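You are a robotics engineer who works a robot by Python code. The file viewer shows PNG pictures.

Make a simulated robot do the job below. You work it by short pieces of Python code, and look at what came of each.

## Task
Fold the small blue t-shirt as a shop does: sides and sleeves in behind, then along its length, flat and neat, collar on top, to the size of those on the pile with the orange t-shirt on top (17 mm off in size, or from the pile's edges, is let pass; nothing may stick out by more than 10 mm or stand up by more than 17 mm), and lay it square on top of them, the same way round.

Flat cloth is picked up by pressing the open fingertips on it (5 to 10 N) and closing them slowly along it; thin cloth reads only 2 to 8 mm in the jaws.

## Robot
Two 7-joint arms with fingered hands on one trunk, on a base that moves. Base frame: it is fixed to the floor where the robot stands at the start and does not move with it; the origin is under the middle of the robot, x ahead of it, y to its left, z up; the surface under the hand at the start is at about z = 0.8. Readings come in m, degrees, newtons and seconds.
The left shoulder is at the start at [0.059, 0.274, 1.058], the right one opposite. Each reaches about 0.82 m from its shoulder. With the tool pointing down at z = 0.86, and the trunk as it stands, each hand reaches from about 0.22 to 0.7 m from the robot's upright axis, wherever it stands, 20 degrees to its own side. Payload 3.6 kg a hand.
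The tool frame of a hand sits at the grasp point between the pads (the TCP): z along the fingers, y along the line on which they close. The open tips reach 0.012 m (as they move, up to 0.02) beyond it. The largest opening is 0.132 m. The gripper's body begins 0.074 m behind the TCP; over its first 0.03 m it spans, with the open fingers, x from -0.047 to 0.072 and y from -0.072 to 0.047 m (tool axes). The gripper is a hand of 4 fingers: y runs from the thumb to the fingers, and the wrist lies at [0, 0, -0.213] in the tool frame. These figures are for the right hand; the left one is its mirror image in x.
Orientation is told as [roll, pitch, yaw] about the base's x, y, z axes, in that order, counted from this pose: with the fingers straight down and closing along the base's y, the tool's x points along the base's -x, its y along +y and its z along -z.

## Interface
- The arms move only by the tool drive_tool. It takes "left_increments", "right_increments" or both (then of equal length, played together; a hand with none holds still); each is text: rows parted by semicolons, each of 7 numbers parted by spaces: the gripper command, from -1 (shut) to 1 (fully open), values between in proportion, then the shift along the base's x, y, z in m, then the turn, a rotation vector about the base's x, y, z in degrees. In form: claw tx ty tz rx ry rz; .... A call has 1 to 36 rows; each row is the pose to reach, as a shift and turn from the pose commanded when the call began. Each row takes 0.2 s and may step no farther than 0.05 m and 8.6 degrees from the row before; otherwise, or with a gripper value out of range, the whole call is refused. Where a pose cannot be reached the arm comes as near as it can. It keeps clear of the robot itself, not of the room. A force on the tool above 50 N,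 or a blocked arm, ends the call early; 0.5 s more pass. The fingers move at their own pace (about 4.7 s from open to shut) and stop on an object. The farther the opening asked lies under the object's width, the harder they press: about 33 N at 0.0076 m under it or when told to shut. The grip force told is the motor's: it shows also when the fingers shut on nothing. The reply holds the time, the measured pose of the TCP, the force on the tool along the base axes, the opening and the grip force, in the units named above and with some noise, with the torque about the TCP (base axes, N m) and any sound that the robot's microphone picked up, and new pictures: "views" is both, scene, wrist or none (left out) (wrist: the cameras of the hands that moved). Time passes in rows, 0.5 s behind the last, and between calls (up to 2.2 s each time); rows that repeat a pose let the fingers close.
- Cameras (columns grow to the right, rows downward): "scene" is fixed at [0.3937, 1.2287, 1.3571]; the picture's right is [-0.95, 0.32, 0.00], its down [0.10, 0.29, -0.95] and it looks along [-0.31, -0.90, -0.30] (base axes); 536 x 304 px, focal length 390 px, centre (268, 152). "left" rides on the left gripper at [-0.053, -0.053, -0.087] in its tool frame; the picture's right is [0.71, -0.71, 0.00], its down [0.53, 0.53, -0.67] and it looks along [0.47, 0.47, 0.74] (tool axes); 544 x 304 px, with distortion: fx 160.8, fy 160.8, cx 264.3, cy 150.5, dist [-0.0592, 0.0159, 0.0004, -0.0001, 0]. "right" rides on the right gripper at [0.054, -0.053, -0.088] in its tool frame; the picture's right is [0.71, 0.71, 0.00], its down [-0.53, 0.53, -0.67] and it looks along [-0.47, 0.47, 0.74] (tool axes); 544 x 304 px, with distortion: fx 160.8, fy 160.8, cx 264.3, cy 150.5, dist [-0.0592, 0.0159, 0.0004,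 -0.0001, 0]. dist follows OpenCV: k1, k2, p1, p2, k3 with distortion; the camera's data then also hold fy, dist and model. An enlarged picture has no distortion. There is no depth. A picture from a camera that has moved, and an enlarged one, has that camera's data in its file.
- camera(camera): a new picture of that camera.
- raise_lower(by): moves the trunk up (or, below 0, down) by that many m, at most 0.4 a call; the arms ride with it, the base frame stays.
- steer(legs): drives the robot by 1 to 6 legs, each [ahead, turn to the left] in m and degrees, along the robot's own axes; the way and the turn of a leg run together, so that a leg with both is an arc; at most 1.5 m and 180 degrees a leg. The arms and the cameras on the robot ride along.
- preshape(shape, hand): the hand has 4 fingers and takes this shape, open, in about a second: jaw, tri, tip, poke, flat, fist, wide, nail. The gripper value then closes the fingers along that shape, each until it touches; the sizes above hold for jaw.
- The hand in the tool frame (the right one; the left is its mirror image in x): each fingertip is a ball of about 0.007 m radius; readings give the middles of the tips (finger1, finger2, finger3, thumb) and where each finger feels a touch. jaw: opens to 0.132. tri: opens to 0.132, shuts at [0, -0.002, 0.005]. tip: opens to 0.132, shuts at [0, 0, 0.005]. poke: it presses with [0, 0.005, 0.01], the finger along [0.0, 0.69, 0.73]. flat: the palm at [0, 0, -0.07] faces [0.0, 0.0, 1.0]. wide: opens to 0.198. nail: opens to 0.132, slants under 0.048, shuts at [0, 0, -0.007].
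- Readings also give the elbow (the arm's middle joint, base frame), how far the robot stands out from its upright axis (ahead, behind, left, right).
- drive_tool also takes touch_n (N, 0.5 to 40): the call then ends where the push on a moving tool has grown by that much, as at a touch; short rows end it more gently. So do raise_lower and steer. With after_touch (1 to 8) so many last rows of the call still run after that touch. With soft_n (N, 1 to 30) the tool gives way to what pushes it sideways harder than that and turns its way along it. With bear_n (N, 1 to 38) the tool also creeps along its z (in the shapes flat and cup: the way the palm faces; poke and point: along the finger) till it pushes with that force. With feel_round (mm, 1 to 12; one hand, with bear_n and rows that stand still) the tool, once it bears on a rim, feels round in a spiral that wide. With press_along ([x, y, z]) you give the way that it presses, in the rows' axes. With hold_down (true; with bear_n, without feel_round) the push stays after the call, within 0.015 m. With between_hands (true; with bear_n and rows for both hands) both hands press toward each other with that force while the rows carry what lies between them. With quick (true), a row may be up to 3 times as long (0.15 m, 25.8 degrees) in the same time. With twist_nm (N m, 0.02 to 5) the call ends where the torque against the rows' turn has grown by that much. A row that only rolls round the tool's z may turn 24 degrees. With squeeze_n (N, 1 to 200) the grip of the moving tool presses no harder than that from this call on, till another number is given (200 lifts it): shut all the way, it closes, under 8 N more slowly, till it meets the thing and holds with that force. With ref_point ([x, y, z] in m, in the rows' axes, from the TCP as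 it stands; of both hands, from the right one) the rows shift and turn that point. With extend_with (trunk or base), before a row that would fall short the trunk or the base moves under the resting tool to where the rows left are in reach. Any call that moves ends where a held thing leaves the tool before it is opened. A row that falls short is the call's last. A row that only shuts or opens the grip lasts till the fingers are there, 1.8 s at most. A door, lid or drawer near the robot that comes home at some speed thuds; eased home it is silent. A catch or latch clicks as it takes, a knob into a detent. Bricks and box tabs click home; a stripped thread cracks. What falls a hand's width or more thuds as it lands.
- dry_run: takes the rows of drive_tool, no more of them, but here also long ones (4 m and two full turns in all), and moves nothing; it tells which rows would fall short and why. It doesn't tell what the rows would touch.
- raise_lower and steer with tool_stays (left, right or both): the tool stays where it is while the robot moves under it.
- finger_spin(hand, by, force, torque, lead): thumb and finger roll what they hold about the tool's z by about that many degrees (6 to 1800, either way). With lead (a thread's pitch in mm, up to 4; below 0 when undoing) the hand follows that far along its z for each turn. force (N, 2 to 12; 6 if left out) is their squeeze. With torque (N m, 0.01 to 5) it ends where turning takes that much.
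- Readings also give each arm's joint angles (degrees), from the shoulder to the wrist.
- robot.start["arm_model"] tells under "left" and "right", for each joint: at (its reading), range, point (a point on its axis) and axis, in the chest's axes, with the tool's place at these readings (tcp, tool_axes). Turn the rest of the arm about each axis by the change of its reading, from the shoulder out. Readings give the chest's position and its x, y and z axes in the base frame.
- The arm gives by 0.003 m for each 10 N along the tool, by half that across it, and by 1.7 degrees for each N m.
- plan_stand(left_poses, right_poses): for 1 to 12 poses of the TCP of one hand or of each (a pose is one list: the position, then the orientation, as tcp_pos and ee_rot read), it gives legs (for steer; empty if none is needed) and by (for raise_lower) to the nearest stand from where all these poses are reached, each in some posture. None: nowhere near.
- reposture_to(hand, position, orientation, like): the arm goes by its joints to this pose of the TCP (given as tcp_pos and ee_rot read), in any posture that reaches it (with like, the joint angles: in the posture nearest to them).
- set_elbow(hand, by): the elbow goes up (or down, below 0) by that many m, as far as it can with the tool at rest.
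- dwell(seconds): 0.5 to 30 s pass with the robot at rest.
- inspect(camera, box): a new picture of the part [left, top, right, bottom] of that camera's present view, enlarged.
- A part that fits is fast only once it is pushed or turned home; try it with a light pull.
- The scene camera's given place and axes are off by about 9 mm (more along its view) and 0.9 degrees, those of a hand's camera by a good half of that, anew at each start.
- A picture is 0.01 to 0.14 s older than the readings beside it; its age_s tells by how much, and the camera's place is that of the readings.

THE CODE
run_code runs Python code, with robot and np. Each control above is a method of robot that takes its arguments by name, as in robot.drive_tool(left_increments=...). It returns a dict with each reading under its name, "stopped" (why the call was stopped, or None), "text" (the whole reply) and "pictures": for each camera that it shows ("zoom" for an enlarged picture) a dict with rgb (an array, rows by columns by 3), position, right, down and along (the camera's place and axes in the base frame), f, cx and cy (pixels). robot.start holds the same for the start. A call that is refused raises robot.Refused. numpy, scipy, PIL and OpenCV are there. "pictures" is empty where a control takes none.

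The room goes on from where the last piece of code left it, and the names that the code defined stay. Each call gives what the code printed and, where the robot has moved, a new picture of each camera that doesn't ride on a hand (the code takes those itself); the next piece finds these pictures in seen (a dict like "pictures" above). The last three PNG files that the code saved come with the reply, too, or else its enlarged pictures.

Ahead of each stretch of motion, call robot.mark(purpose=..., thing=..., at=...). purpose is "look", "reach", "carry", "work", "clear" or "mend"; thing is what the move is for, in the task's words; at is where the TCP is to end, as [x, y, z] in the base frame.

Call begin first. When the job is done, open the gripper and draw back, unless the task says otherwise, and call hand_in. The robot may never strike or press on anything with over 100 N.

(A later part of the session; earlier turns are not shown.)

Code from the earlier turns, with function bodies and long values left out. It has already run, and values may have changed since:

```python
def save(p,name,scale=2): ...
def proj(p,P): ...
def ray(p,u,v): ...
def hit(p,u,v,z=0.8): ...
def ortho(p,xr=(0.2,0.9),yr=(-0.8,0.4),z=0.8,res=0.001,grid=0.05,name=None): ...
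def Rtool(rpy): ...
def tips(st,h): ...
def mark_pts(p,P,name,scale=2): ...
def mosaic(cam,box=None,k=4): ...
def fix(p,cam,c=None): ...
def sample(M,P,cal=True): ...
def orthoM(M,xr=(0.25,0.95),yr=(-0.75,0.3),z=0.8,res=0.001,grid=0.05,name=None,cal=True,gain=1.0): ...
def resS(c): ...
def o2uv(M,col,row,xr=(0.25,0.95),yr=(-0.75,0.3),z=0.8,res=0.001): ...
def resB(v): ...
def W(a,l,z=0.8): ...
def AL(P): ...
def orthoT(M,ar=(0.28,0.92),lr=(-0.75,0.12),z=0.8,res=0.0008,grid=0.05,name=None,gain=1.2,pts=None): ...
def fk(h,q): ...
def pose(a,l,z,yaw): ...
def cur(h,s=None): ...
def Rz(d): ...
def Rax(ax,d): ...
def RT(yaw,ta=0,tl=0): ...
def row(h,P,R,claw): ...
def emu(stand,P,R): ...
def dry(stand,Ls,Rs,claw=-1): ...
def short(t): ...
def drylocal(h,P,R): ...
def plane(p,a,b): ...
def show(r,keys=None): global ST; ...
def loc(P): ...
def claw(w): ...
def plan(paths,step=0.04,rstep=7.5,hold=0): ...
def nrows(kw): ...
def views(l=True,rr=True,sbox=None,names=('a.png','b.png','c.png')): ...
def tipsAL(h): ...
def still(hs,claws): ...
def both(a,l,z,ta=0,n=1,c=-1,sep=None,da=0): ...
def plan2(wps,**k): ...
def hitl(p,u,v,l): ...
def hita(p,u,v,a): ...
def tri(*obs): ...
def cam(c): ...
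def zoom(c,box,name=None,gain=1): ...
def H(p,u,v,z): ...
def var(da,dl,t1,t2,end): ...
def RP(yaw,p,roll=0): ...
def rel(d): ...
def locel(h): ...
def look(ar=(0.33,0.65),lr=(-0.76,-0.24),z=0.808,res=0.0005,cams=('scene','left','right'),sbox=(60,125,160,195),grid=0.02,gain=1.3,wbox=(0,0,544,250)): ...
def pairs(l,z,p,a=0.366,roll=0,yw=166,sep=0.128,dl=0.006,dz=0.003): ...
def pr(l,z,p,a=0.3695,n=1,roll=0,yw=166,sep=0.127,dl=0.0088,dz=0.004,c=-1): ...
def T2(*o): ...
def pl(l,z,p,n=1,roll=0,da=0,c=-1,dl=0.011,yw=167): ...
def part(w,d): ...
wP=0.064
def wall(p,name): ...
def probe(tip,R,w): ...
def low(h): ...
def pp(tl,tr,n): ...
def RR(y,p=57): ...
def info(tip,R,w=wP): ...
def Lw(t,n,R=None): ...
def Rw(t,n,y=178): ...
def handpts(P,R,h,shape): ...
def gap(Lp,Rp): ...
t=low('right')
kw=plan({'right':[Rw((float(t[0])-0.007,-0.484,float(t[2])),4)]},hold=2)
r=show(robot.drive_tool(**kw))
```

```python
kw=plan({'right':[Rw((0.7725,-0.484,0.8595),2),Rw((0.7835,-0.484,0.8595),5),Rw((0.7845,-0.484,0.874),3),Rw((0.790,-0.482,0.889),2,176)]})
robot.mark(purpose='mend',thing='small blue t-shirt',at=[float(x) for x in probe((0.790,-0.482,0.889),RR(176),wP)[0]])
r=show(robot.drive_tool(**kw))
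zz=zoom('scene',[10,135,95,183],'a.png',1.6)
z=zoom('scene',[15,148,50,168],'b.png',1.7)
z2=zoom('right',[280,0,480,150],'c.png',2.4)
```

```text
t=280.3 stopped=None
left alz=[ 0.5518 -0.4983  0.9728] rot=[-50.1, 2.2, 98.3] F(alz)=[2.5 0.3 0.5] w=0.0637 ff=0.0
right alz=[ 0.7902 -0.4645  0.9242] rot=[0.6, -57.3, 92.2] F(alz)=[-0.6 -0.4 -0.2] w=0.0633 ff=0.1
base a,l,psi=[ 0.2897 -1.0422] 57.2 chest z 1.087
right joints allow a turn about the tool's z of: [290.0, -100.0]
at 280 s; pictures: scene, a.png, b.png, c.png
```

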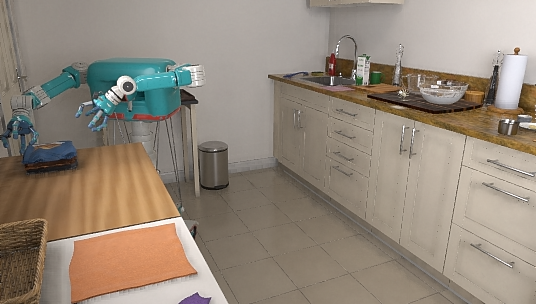

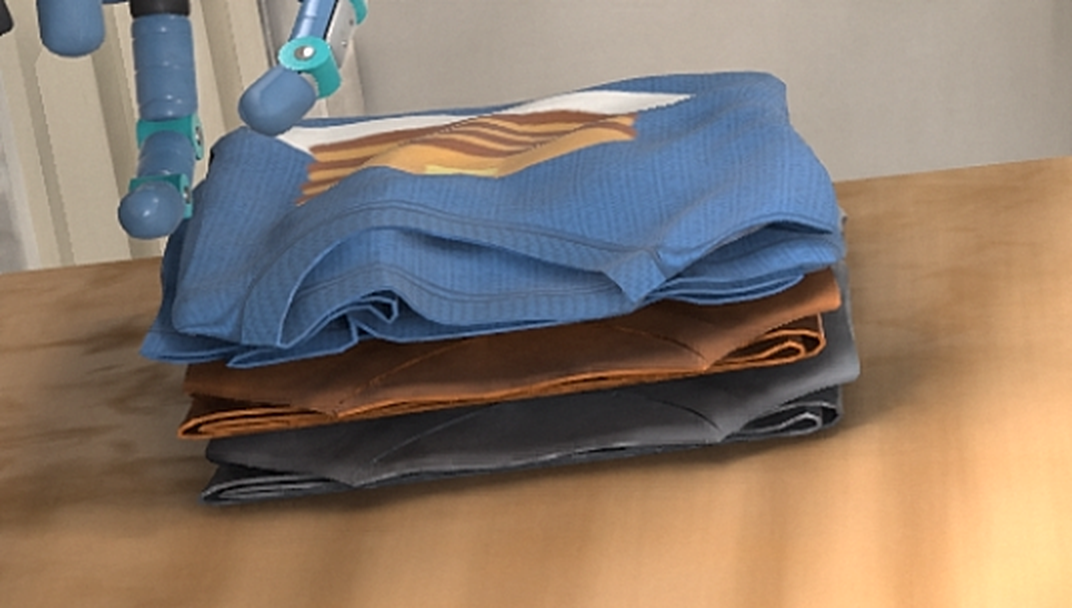

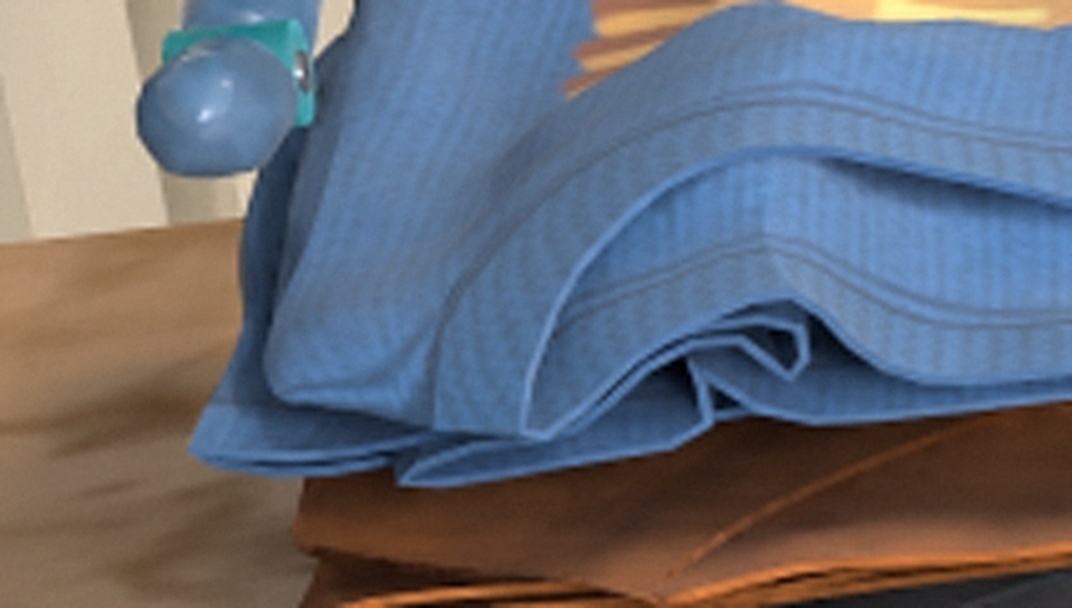

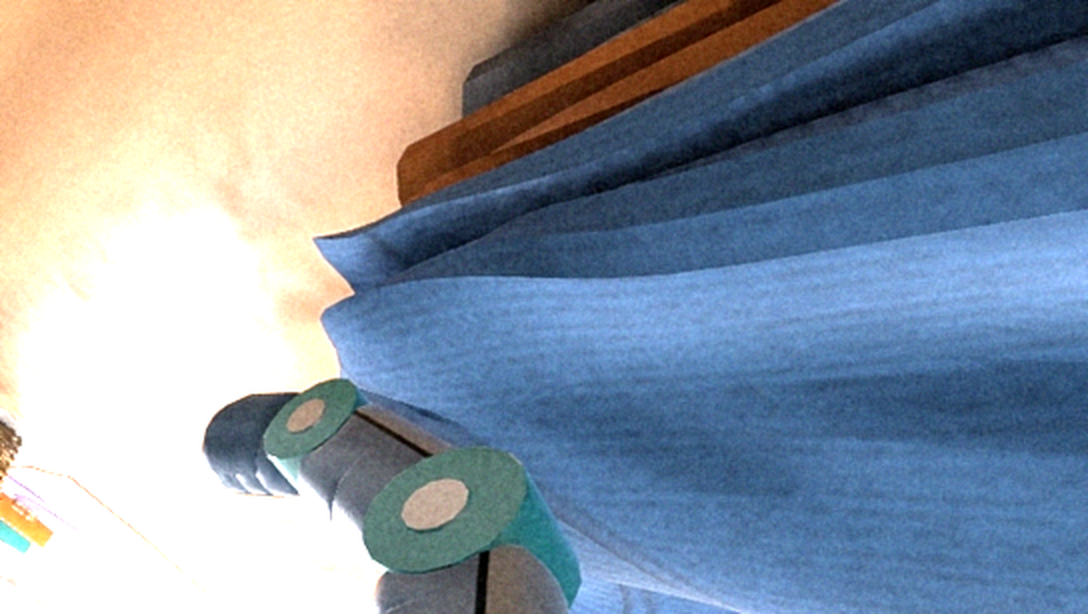

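```python
print('hem corner',T2((z,190,450),(z2,314,239)))
print('orange lower corner',T2((z,280,635),(z2,398,165)))
print('shoulder',T2((z,278,398),(z2,321,316)))
for nm,(u,v,ls) in dict(nose=(266,360,(-0.475,-0.485,-0.495)),nose2=(290,240,(-0.52,-0.54)),bulge=(240,260,(-0.53,-0.55)),arch=(790,150,(-0.495,-0.505)),arch2=(790,88,(-0.52,-0.53)),ridge=(770,5,(-0.555,-0.57))).items():
    print(nm,[hitl(z,u/2,v/2,l).round(4).tolist() for l in ls])
z7=zoom('left',[215,20,345,150],'a.png',1.7)
Ml=mosaic('left',[120,0,420,260],k=3)
orthoT(Ml,ar=(0.56,0.84),lr=(-0.72,-0.40),z=0.86,res=0.0004,grid=0.02,gain=1.6,name='b.png')
```

```text
hem corner (array([ 0.7943, -0.4701,  0.8499]), [0.0027, 0.0027])
orange lower corner (array([ 0.7883, -0.4668,  0.8256]), [0.0026, 0.0026])
shoulder (array([ 0.7833, -0.4675,  0.8558]), [0.0024, 0.0024])
nose [[0.7825, -0.475, 0.8595], [0.784, -0.485, 0.8566], [0.7856, -0.495, 0.8536]]
nose2 [[0.7841, -0.52, 0.8617], [0.7871, -0.54, 0.856]]
bulge [[0.7915, -0.53, 0.8569], [0.7945, -0.55, 0.8512]]
arch [[0.7246, -0.495, 0.8732], [0.7258, -0.505, 0.8703]]
arch2 [[0.7262, -0.52, 0.8743], [0.7274, -0.53, 0.8715]]
ridge [[0.7307, -0.555, 0.8761], [0.7324, -0.57, 0.872]]
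at 280 s; pictures: a.png, b.png
```

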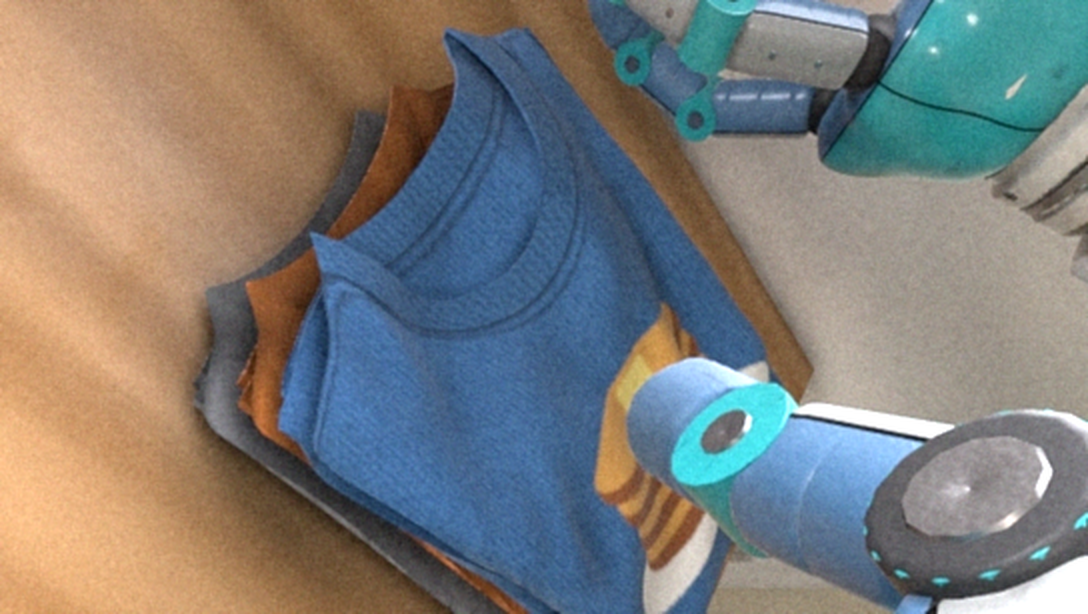

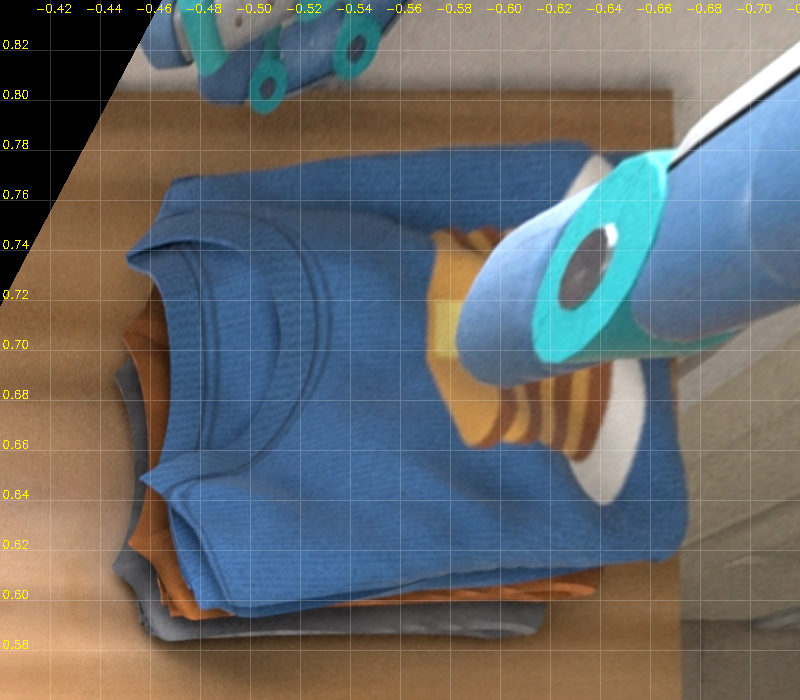

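```python
wps=[Rw((0.810,-0.470,0.875),3,175),Rw((0.813,-0.464,0.843),4,175),Rw((0.800,-0.464,0.8445),3,180),Rw((0.794,-0.464,0.853),3,182),Rw((0.788,-0.464,0.861),3,184)]
for w,y in zip(((0.813,-0.464,0.843),(0.800,-0.464,0.8445),(0.788,-0.464,0.861)),(175,180,184)): info(w,RR(y))
kw=plan({'right':wps})
d=robot.dry_run(**kw)['text'];print(short(d))
if 'every row is in reach' in d:
    robot.mark(purpose='mend',thing='small blue t-shirt',at=[float(x) for x in wps[-1][0]])
    r=show(robot.drive_tool(**kw));print(low('right'))
    zz=zoom('scene',[10,135,95,183],'a.png',1.6)
    z=zoom('scene',[15,148,50,168],'b.png',1.7)
    z2=zoom('right',[280,20,440,140],'c.png',2.6)
```

```text
tip (0.813, -0.464, 0.843) dir [ 0.07  0.84 -0.54] wrist [ 0.799 -0.625  0.994] cam [ 0.858 -0.554  0.881] [array([ 0.813, -0.464,  0.843]), array([ 0.776, -0.439,  0.876]), array([ 0.817, -0.422,  0.908]), array([ 0.854, -0.446,  0.876])]
tip (0.8, -0.464, 0.8445) dir [ 0.    0.84 -0.54] wrist [ 0.8   -0.626  0.996] cam [ 0.853 -0.55   0.883] [array([ 0.8  , -0.464,  0.844]), array([ 0.761, -0.443,  0.877]), array([ 0.8  , -0.422,  0.91 ]), array([ 0.839, -0.443,  0.877])]
tip (0.788, -0.464, 0.861) dir [-0.06  0.84 -0.54] wrist [ 0.799 -0.625  1.012] cam [ 0.847 -0.546  0.899] [array([ 0.788, -0.464,  0.861]), array([ 0.748, -0.446,  0.894]), array([ 0.785, -0.422,  0.926]), array([ 0.825, -0.44 ,  0.894])]
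every row is in reach
t=283.9 stopped=None
left alz=[ 0.5518 -0.4983  0.9727] rot=[-50.1, 2.2, 98.3] F(alz)=[2.1 0.6 0.1] w=0.0637 ff=0.2
right alz=[ 0.7871 -0.4467  0.8959] rot=[0.1, -57.0, 100.5] F(alz)=[-0.3 -0.4 -0.3] w=0.0633 ff=0.0
base a,l,psi=[ 0.2897 -1.0422] 57.2 chest z 1.087
right joints allow a turn about the tool's z of: [300.0, -60.0]
[ 0.7886 -0.4633  0.86  ]
at 284 s; pictures: scene, a.png, b.png, c.png
```

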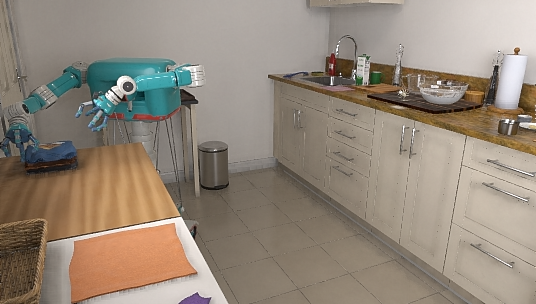

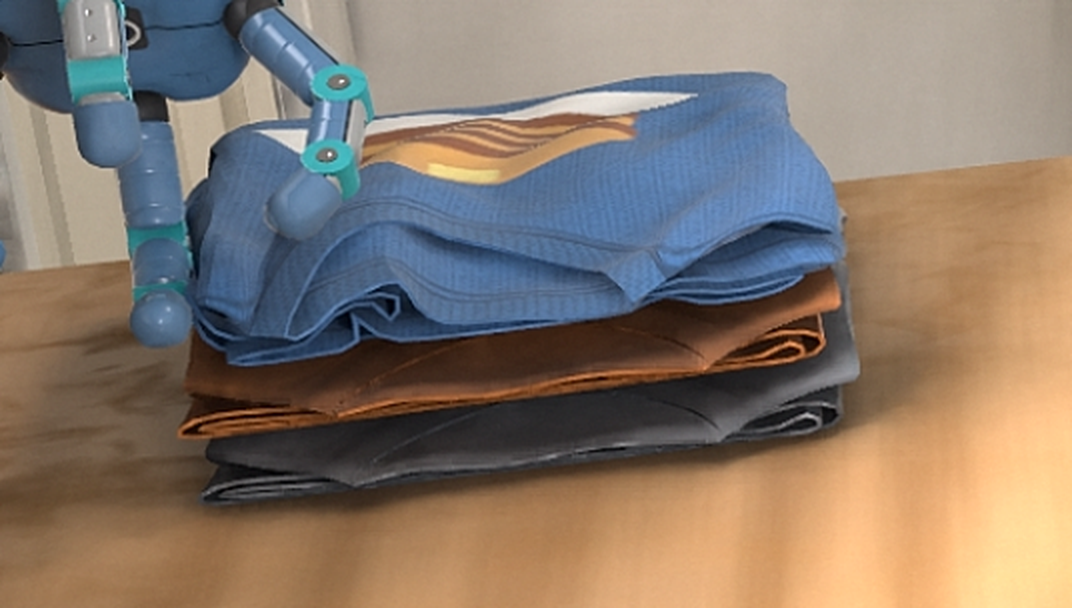

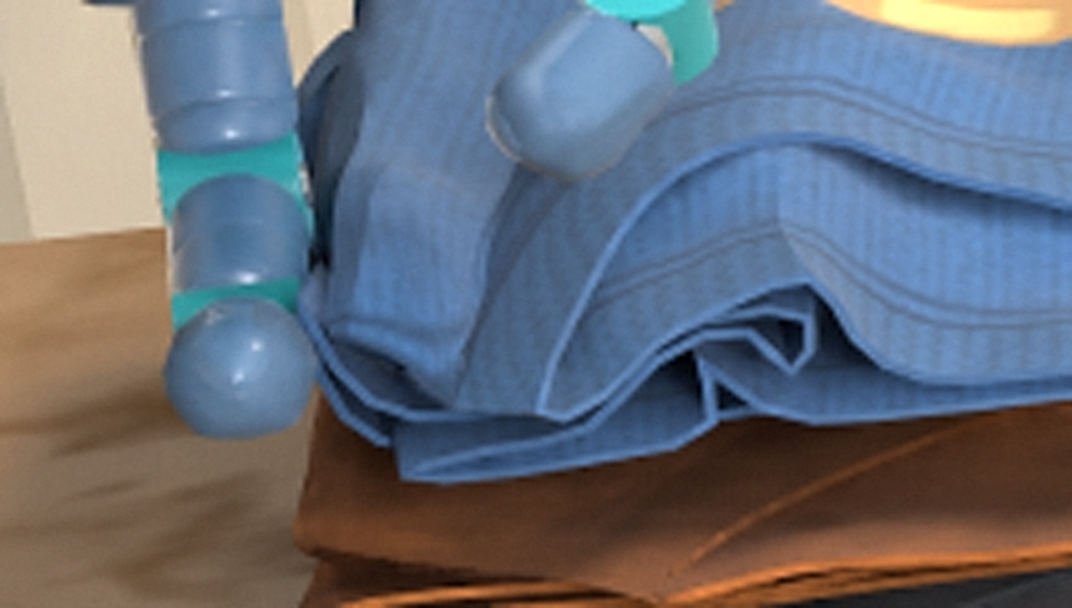

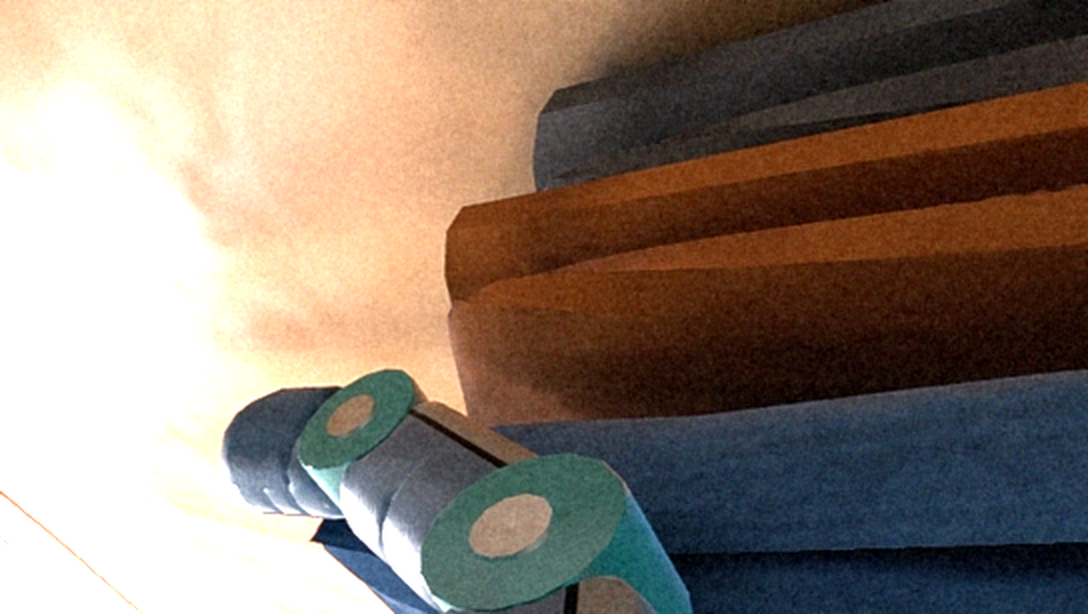

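```python
wps=[Rw((0.789,-0.464,0.869),2,183),Rw((0.795,-0.468,0.882),3,179),Rw((0.788,-0.48,0.905),3,176)]
kw=plan({'right':wps})
robot.mark(purpose='clear',thing='small blue t-shirt',at=[float(x) for x in wps[-1][0]])
r=show(robot.drive_tool(**kw));print(low('right'))
zz=zoom('scene',[10,135,95,183],'a.png',1.6)
z=zoom('scene',[15,148,50,168],'b.png',1.7)
z2=zoom('right',[280,0,480,150],'c.png',2.4)
```

```text
t=286.0 stopped=None
left alz=[ 0.5518 -0.4983  0.9727] rot=[-50.1, 2.2, 98.3] F(alz)=[2.2 0.6 0.3] w=0.0637 ff=0.1
right alz=[ 0.7891 -0.4633  0.9408] rot=[-0.2, -57.1, 92.7] F(alz)=[-0.8 -0.5 -0.3] w=0.0633 ff=0.1
base a,l,psi=[ 0.2897 -1.0422] 57.2 chest z 1.087
right joints allow a turn about the tool's z of: [290.0, -100.0]
[ 0.7884 -0.4799  0.9048]
at 286 s; pictures: scene, a.png, b.png, c.png
```

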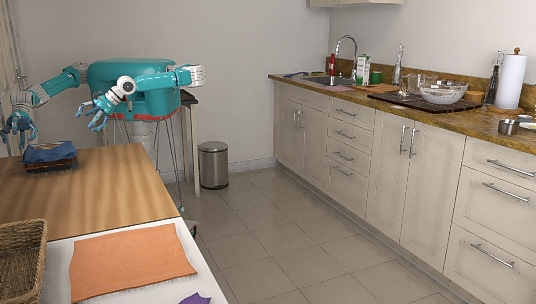

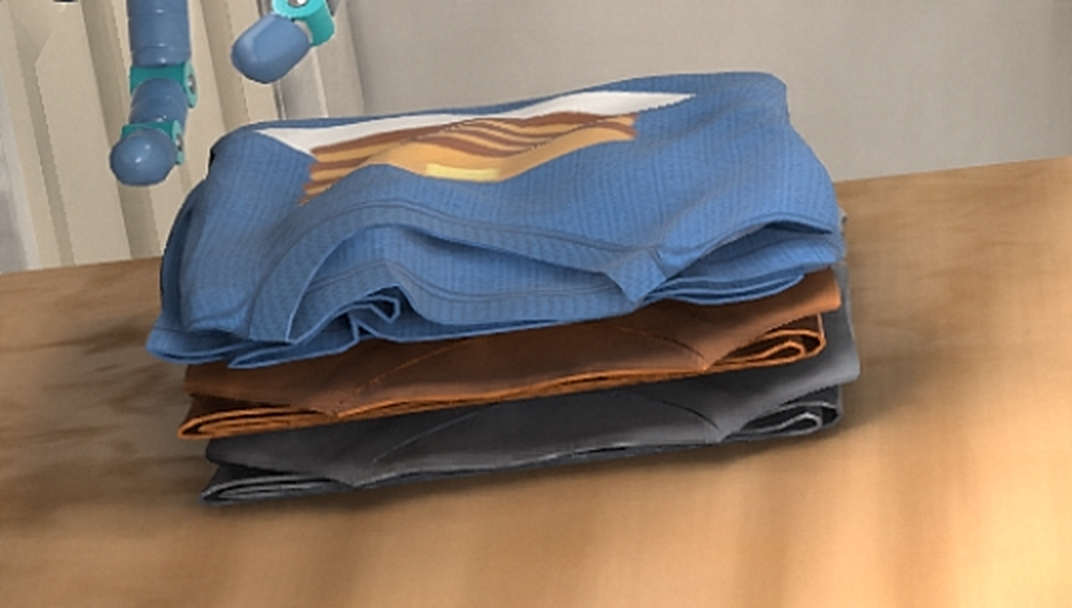

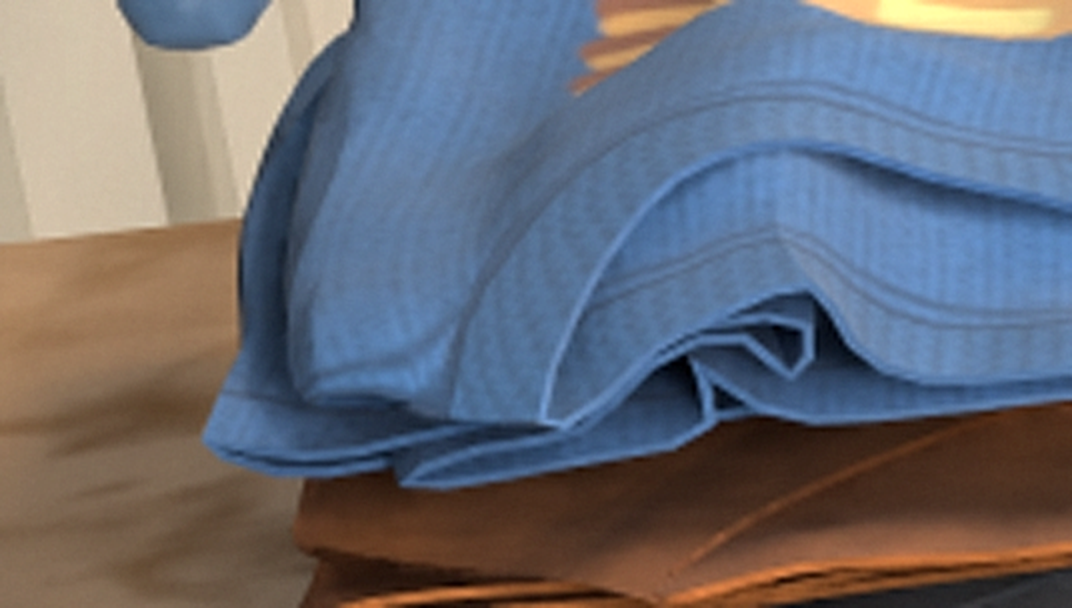

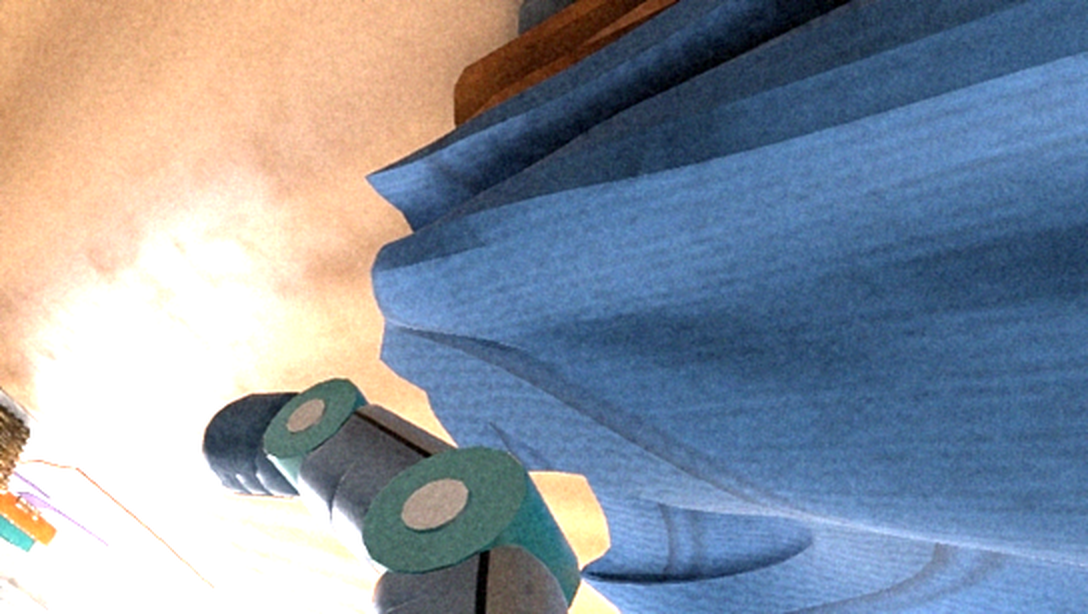

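```python
robot.mark(purpose='mend',thing='small blue t-shirt',at=[float(x) for x in probe((0.781,-0.499,0.861),RR(178),wP)[0]])
kw=plan({'right':[Rw((0.769,-0.497,0.882),3),Rw((0.767,-0.499,0.870),3),Rw((0.767,-0.499,0.852),22)]})
r=show(robot.drive_tool(touch_n=1.1,**kw))
t=low('right');print(t)
kw=plan({'right':[Rw((float(t[0])+0.015,-0.499,float(t[2])-0.0015),6)]},hold=2)
r=show(robot.drive_tool(**kw));print(low('right'),r.get('right_mean force'))
zz=zoom('scene',[10,135,95,183],'a.png',1.6)
z=zoom('scene',[15,148,50,168],'b.png',1.7)
```

```text
t=288.6 stopped=stopped in row 7 (right hand): the force on the tool changed by as much as was asked; the commanded pose now lies on the row's line, as far along as the tool got
left alz=[ 0.5518 -0.4983  0.9728] rot=[-50.1, 2.2, 98.3] F(alz)=[2.2 0.7 0. ] w=0.0637 ff=0.1
right alz=[ 0.7676 -0.4815  0.9096] rot=[-0.1, -56.9, 94.6] F(alz)=[-0.8 -0.5 -0.1] w=0.0633 ff=0.0
base a,l,psi=[ 0.2897 -1.0422] 57.2 chest z 1.087
right joints allow a turn about the tool's z of: [250.0, -310.0]
stopped in row 7 (right hand): the force on the tool changed by as much as was asked; the commanded pose now lies on the row's line, as far along as the tool got
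[ 0.7675 -0.4982  0.8737]
t=290.3 stopped=None
left alz=[ 0.5518 -0.4984  0.9728] rot=[-50.1, 2.2, 98.3] F(alz)=[2.3 0.4 0. ] w=0.0637 ff=0.0
right alz=[ 0.783  -0.4822  0.9079] rot=[0.0, -56.9, 94.6] F(alz)=[-0.8 -0.7 -0.5] w=0.0633 ff=0.0
base a,l,psi=[ 0.2897 -1.0422] 57.2 chest z 1.087
right joints allow a turn about the tool's z of: [270.0, -110.0]
[ 0.7829 -0.499   0.872 ] [-0.77, -0.97, -0.34]
at 290 s; pictures: scene, a.png, b.png
```

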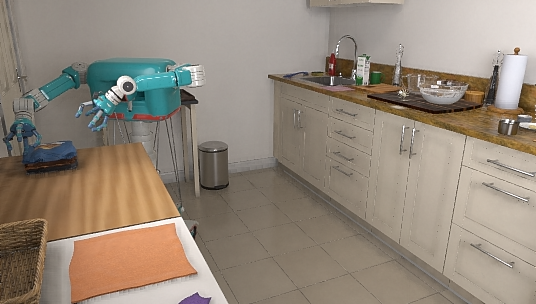

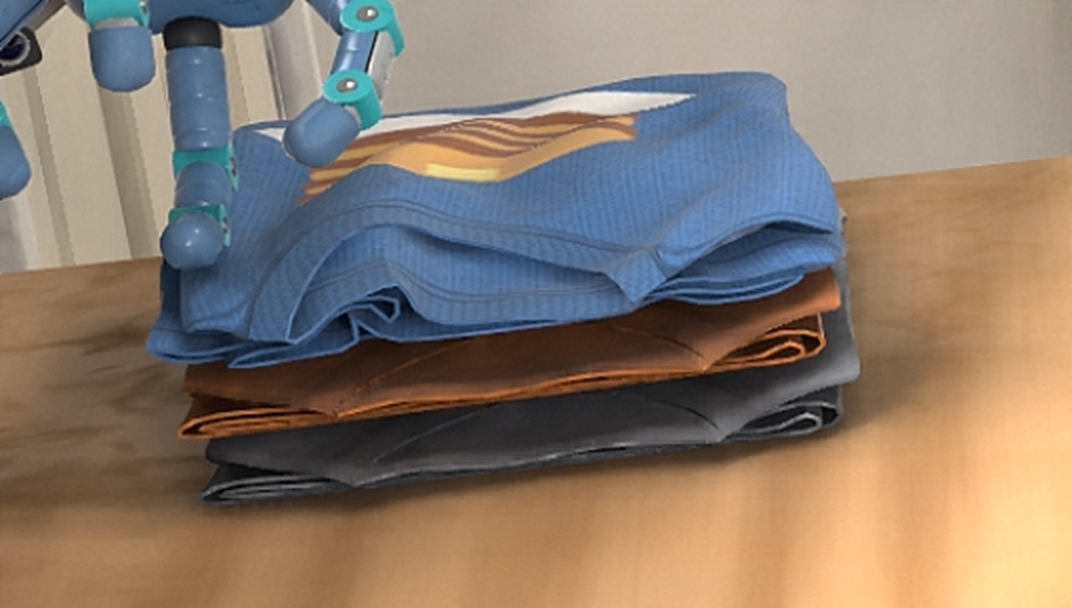

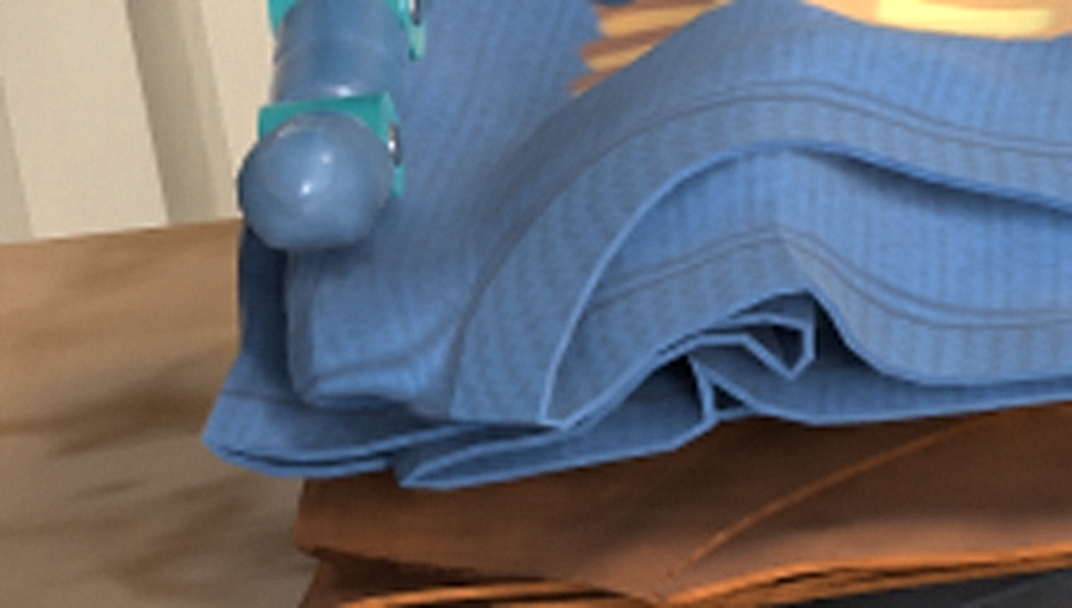

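```python
robot.mark(purpose='mend',thing='small blue t-shirt',at=[float(x) for x in probe((0.782,-0.497,0.859),RR(178),wP)[0]])
kw=plan({'right':[Rw((0.773,-0.498,0.877),2),Rw((0.766,-0.497,0.872),2),Rw((0.766,-0.497,0.8608),3),Rw((0.782,-0.497,0.8592),6)]},hold=2)
r=show(robot.drive_tool(**kw));print(low('right'),r.get('right_mean force'))
zz=zoom('scene',[10,135,95,183],'a.png',1.6)
z=zoom('scene',[15,148,50,168],'b.png',1.7)
```

```text
t=293.4 stopped=None
left alz=[ 0.5517 -0.4984  0.9728] rot=[-50.1, 2.2, 98.3] F(alz)=[2.3 0.3 0.3] w=0.0637 ff=0.0
right alz=[ 0.7825 -0.4805  0.8943] rot=[-0.2, -57.2, 94.2] F(alz)=[-1.1 -0.6  0.4] w=0.0633 ff=0.1
base a,l,psi=[ 0.2897 -1.0422] 57.2 chest z 1.087
right joints allow a turn about the tool's z of: [270.0, -310.0]
[ 0.7815 -0.4973  0.8585] [-1.05, -0.74, 0.5]
at 293 s; pictures: scene, a.png, b.png
```

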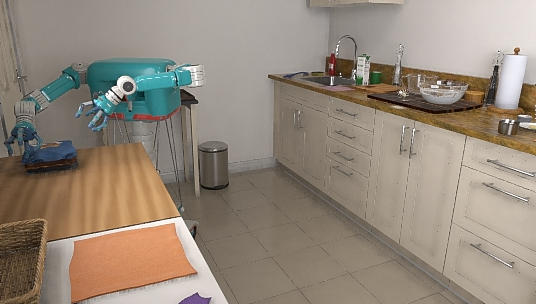

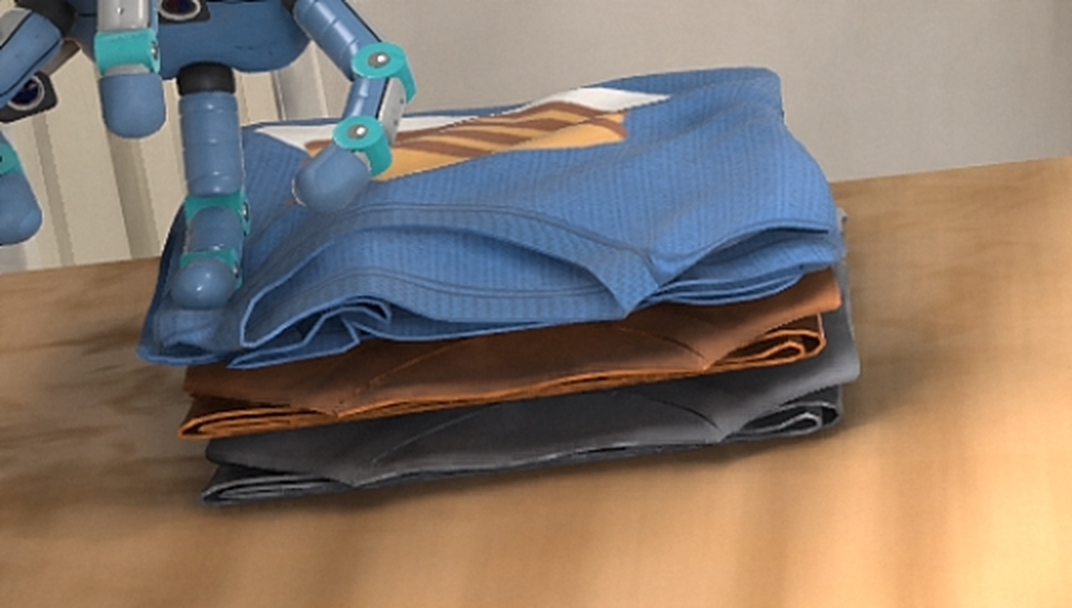

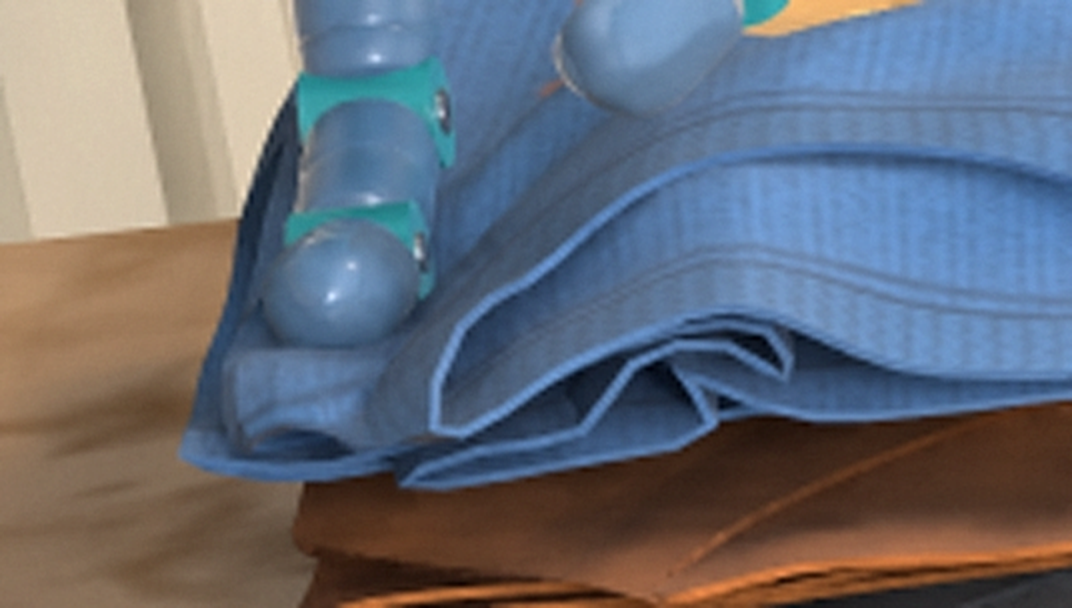

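```python
wps=[Rw((0.7815,-0.497,0.868),3),Rw((0.780,-0.497,0.885),2),Rw((0.772,-0.497,0.91),3)]
robot.mark(purpose='clear',thing='small blue t-shirt',at=[float(x) for x in wps[-1][0]])
r=show(robot.drive_tool(**plan({'right':wps})));print(low('right'))
zz=zoom('scene',[10,135,95,183],'a.png',1.6)
z=zoom('scene',[15,148,50,168],'b.png',1.7)
z2=zoom('right',[280,0,480,150],'c.png',2.4)
```

```text
t=295.4 stopped=None
left alz=[ 0.5518 -0.4984  0.9728] rot=[-50.1, 2.2, 98.3] F(alz)=[2.1 0.4 0.2] w=0.0637 ff=0.0
right alz=[ 0.7723 -0.4795  0.9457] rot=[-0.2, -57.2, 94.6] F(alz)=[-0.8 -0.7 -0.4] w=0.0633 ff=0.0
base a,l,psi=[ 0.2897 -1.0422] 57.2 chest z 1.087
right joints allow a turn about the tool's z of: [270.0, -110.0]
[ 0.7722 -0.496   0.9093]
at 295 s; pictures: scene, a.png, b.png, c.png
```

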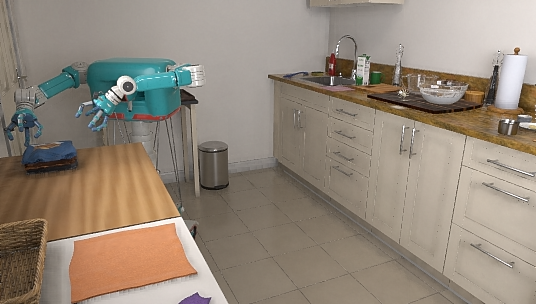

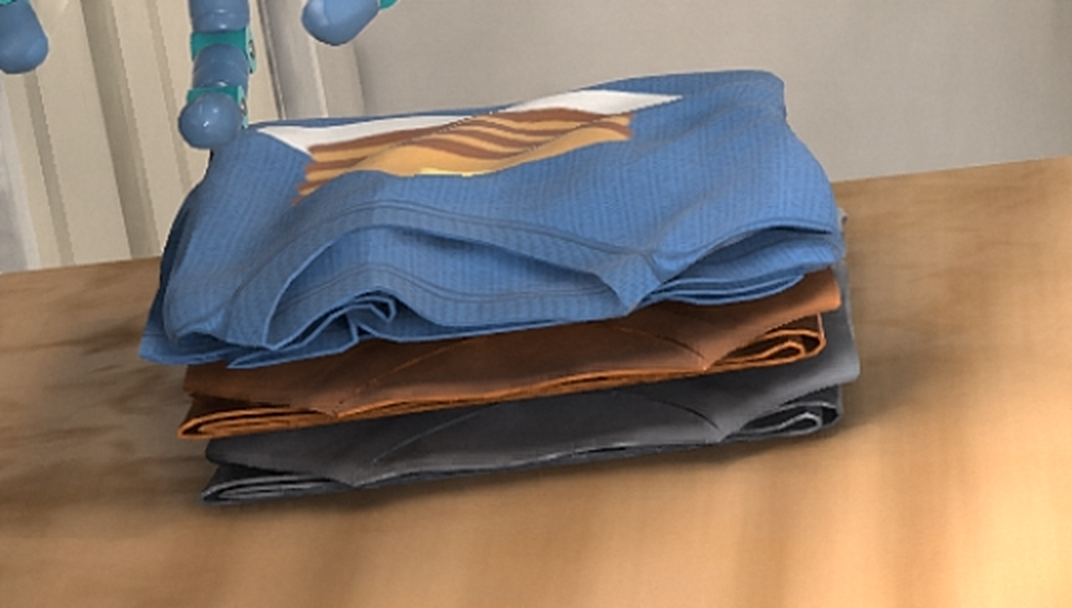

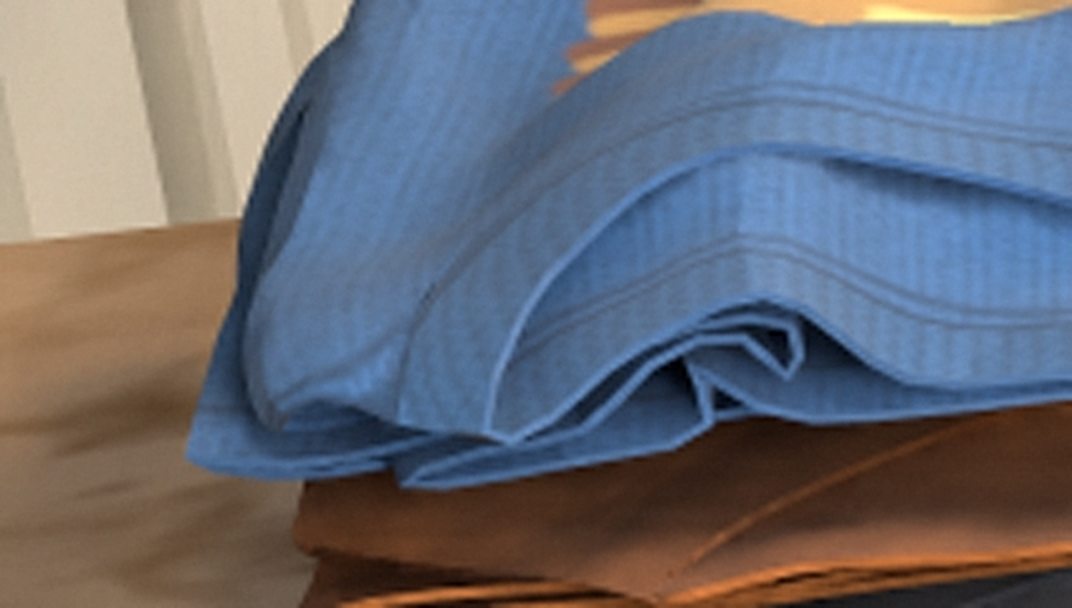

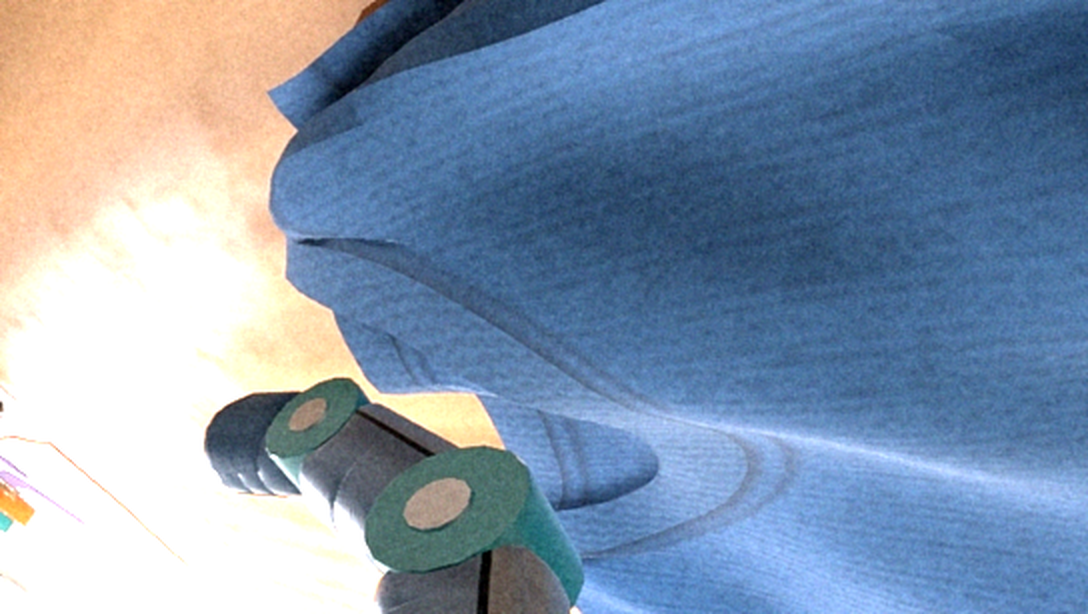

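```python
print('hem corner',T2((z,188,460),(z2,267,92)))
for nm,(u,v,ls) in dict(nose=(244,360,(-0.48,-0.49)),bulge=(240,260,(-0.53,-0.55)),arch=(790,145,(-0.495,-0.505)),ridge=(720,12,(-0.555,-0.57))).items():
    print(nm,[hitl(z,u/2,v/2,l).round(4).tolist() for l in ls])
for nm,(u,v,ls) in dict(foldnear=(740,70,(-0.66,)),foldmid=(560,93,(-0.635,-0.655)),foldfar=(260,122,(-0.645,-0.655)),hemnear=(845,250,(-0.50,-0.52)),colnear=(836,205,(-0.505,))).items():
    print(nm,[hitl(zz,u/2,v/2,l).round(4).tolist() for l in ls])
z7=zoom('left',[215,20,345,150],'a.png',1.7)
Ml=mosaic('left',[120,0,420,260],k=3)
orthoT(Ml,ar=(0.56,0.84),lr=(-0.72,-0.40),z=0.857,res=0.0004,grid=0.02,gain=1.6,name='b.png')
z9=zoom('scene',[50,135,90,165],'c.png',1.7)
```

```text
hem corner (array([ 0.7949, -0.4687,  0.8495]), [0.003, 0.003])
nose [[0.7856, -0.48, 0.8584], [0.7871, -0.49, 0.8554]]
bulge [[0.7915, -0.53, 0.8569], [0.7945, -0.55, 0.8512]]
arch [[0.7245, -0.495, 0.8738], [0.7257, -0.505, 0.871]]
ridge [[0.7365, -0.555, 0.8759], [0.7383, -0.57, 0.8718]]
foldnear [[0.6312, -0.66, 0.8681]]
foldmid [[0.6843, -0.635, 0.8732], [0.686, -0.655, 0.868]]
foldfar [[0.7728, -0.645, 0.8714], [0.7742, -0.655, 0.8688]]
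hemnear [[0.6011, -0.5, 0.8473], [0.602, -0.52, 0.8413]]
colnear [[0.6019, -0.505, 0.8611]]
at 295 s; pictures: a.png, b.png, c.png
```

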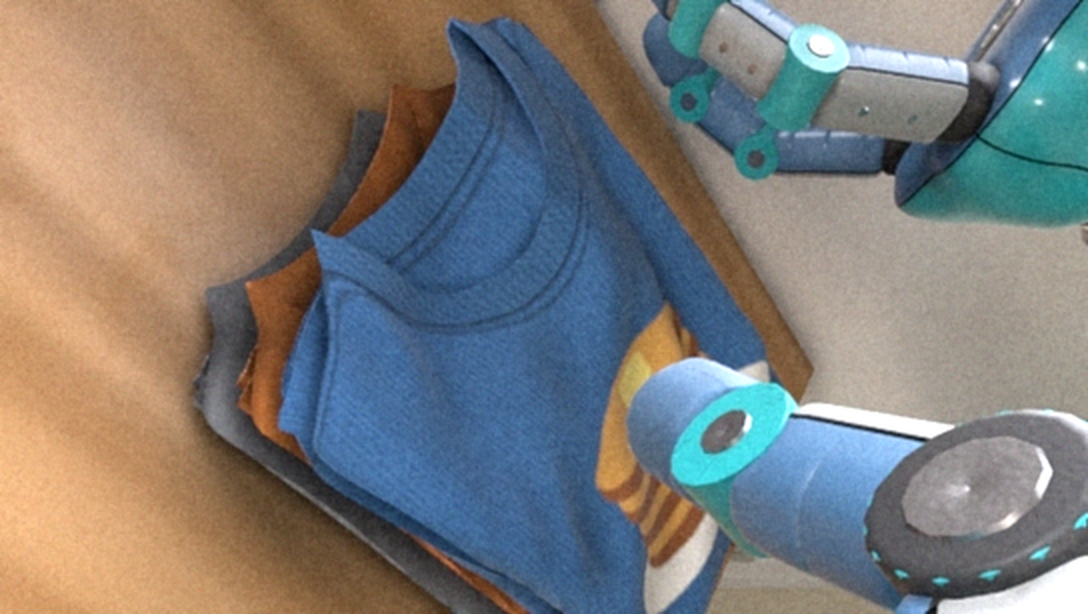

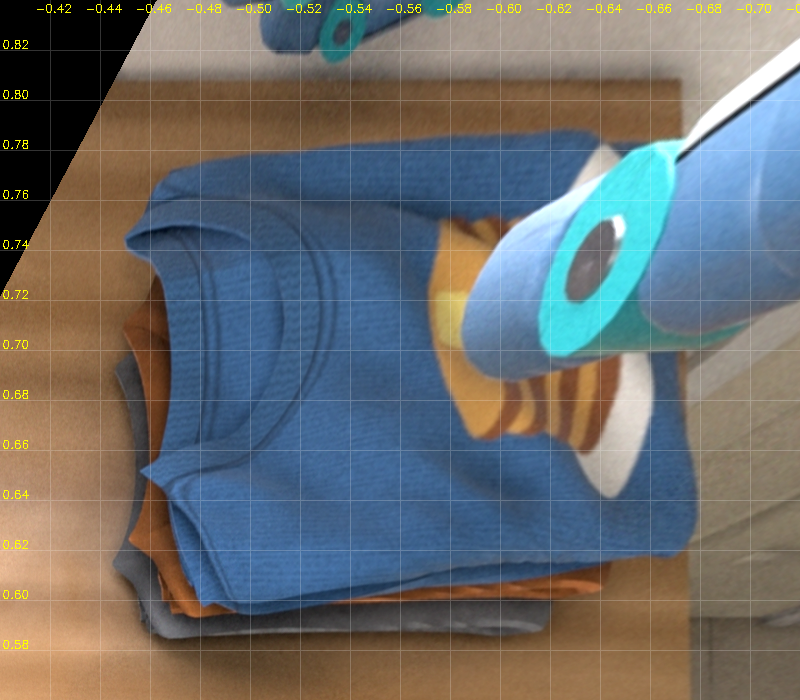

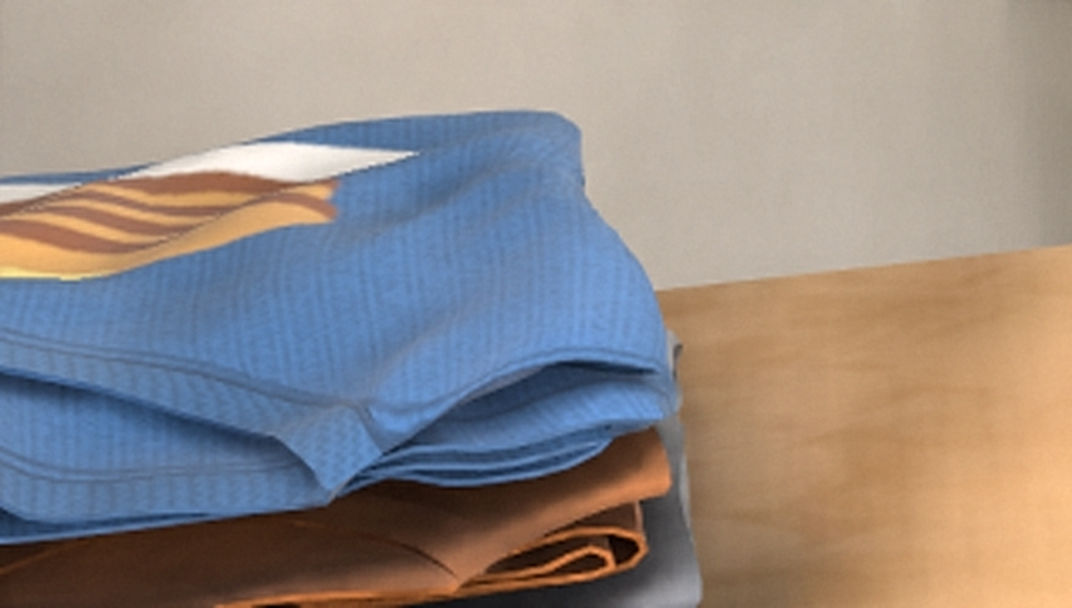

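```python
def op(w,c): return (w[0],w[1],c,w[3])
wps=[(op(Lw((0.505,-0.508,0.96),4),0.3),op(Rw((0.752,-0.502,0.98),4),0.3)),(op(Lw((0.47,-0.52,0.995),4),0.8),op(Rw((0.738,-0.512,1.05),4),0.8)),(op(Lw((0.455,-0.525,1.01),4),1.0),op(Rw((0.735,-0.515,1.075),4),1.0))]
print([gap(*w) for w in wps])
kw=plan2(wps)
d=robot.dry_run(**kw)['text'];print(short(d))
if 'every row is in reach' in d:
    robot.mark(purpose='clear',thing='small blue t-shirt',at=[float(x) for x in wps[-1][1][0]])
    r=show(robot.drive_tool(**kw));print(AL(r['right_elbow']),AL(r['left_elbow']))
    zz=zoom('scene',[10,135,95,183],'a.png',1.6)
    z7=zoom('left',[215,40,345,170],'b.png',1.7)
    z6=zoom('right',[380,0,544,200],'c.png',2.0)
```

```text
[0.0994, 0.1236, 0.1356]
every row is in reach
t=298.3 stopped=None
left alz=[ 0.4762 -0.5222  1.0435] rot=[-50.1, 2.2, 98.4] F(alz)=[2.  0.9 0.3] w=0.1313 ff=0.1
right alz=[ 0.7354 -0.4979  1.1098] rot=[0.5, -56.7, 94.0] F(alz)=[-0.7 -0.2 -0.3] w=0.1319 ff=0.0
base a,l,psi=[ 0.2897 -1.0422] 57.2 chest z 1.087
left joints allow a turn about the tool's z of: [170.0, -260.0]
right joints allow a turn about the tool's z of: [280.0, -100.0]
[ 0.77348102 -0.93275643  1.1001    ] [ 0.02398915 -0.54914564  1.171     ]
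at 298 s; pictures: scene, a.png, b.png, c.png
```

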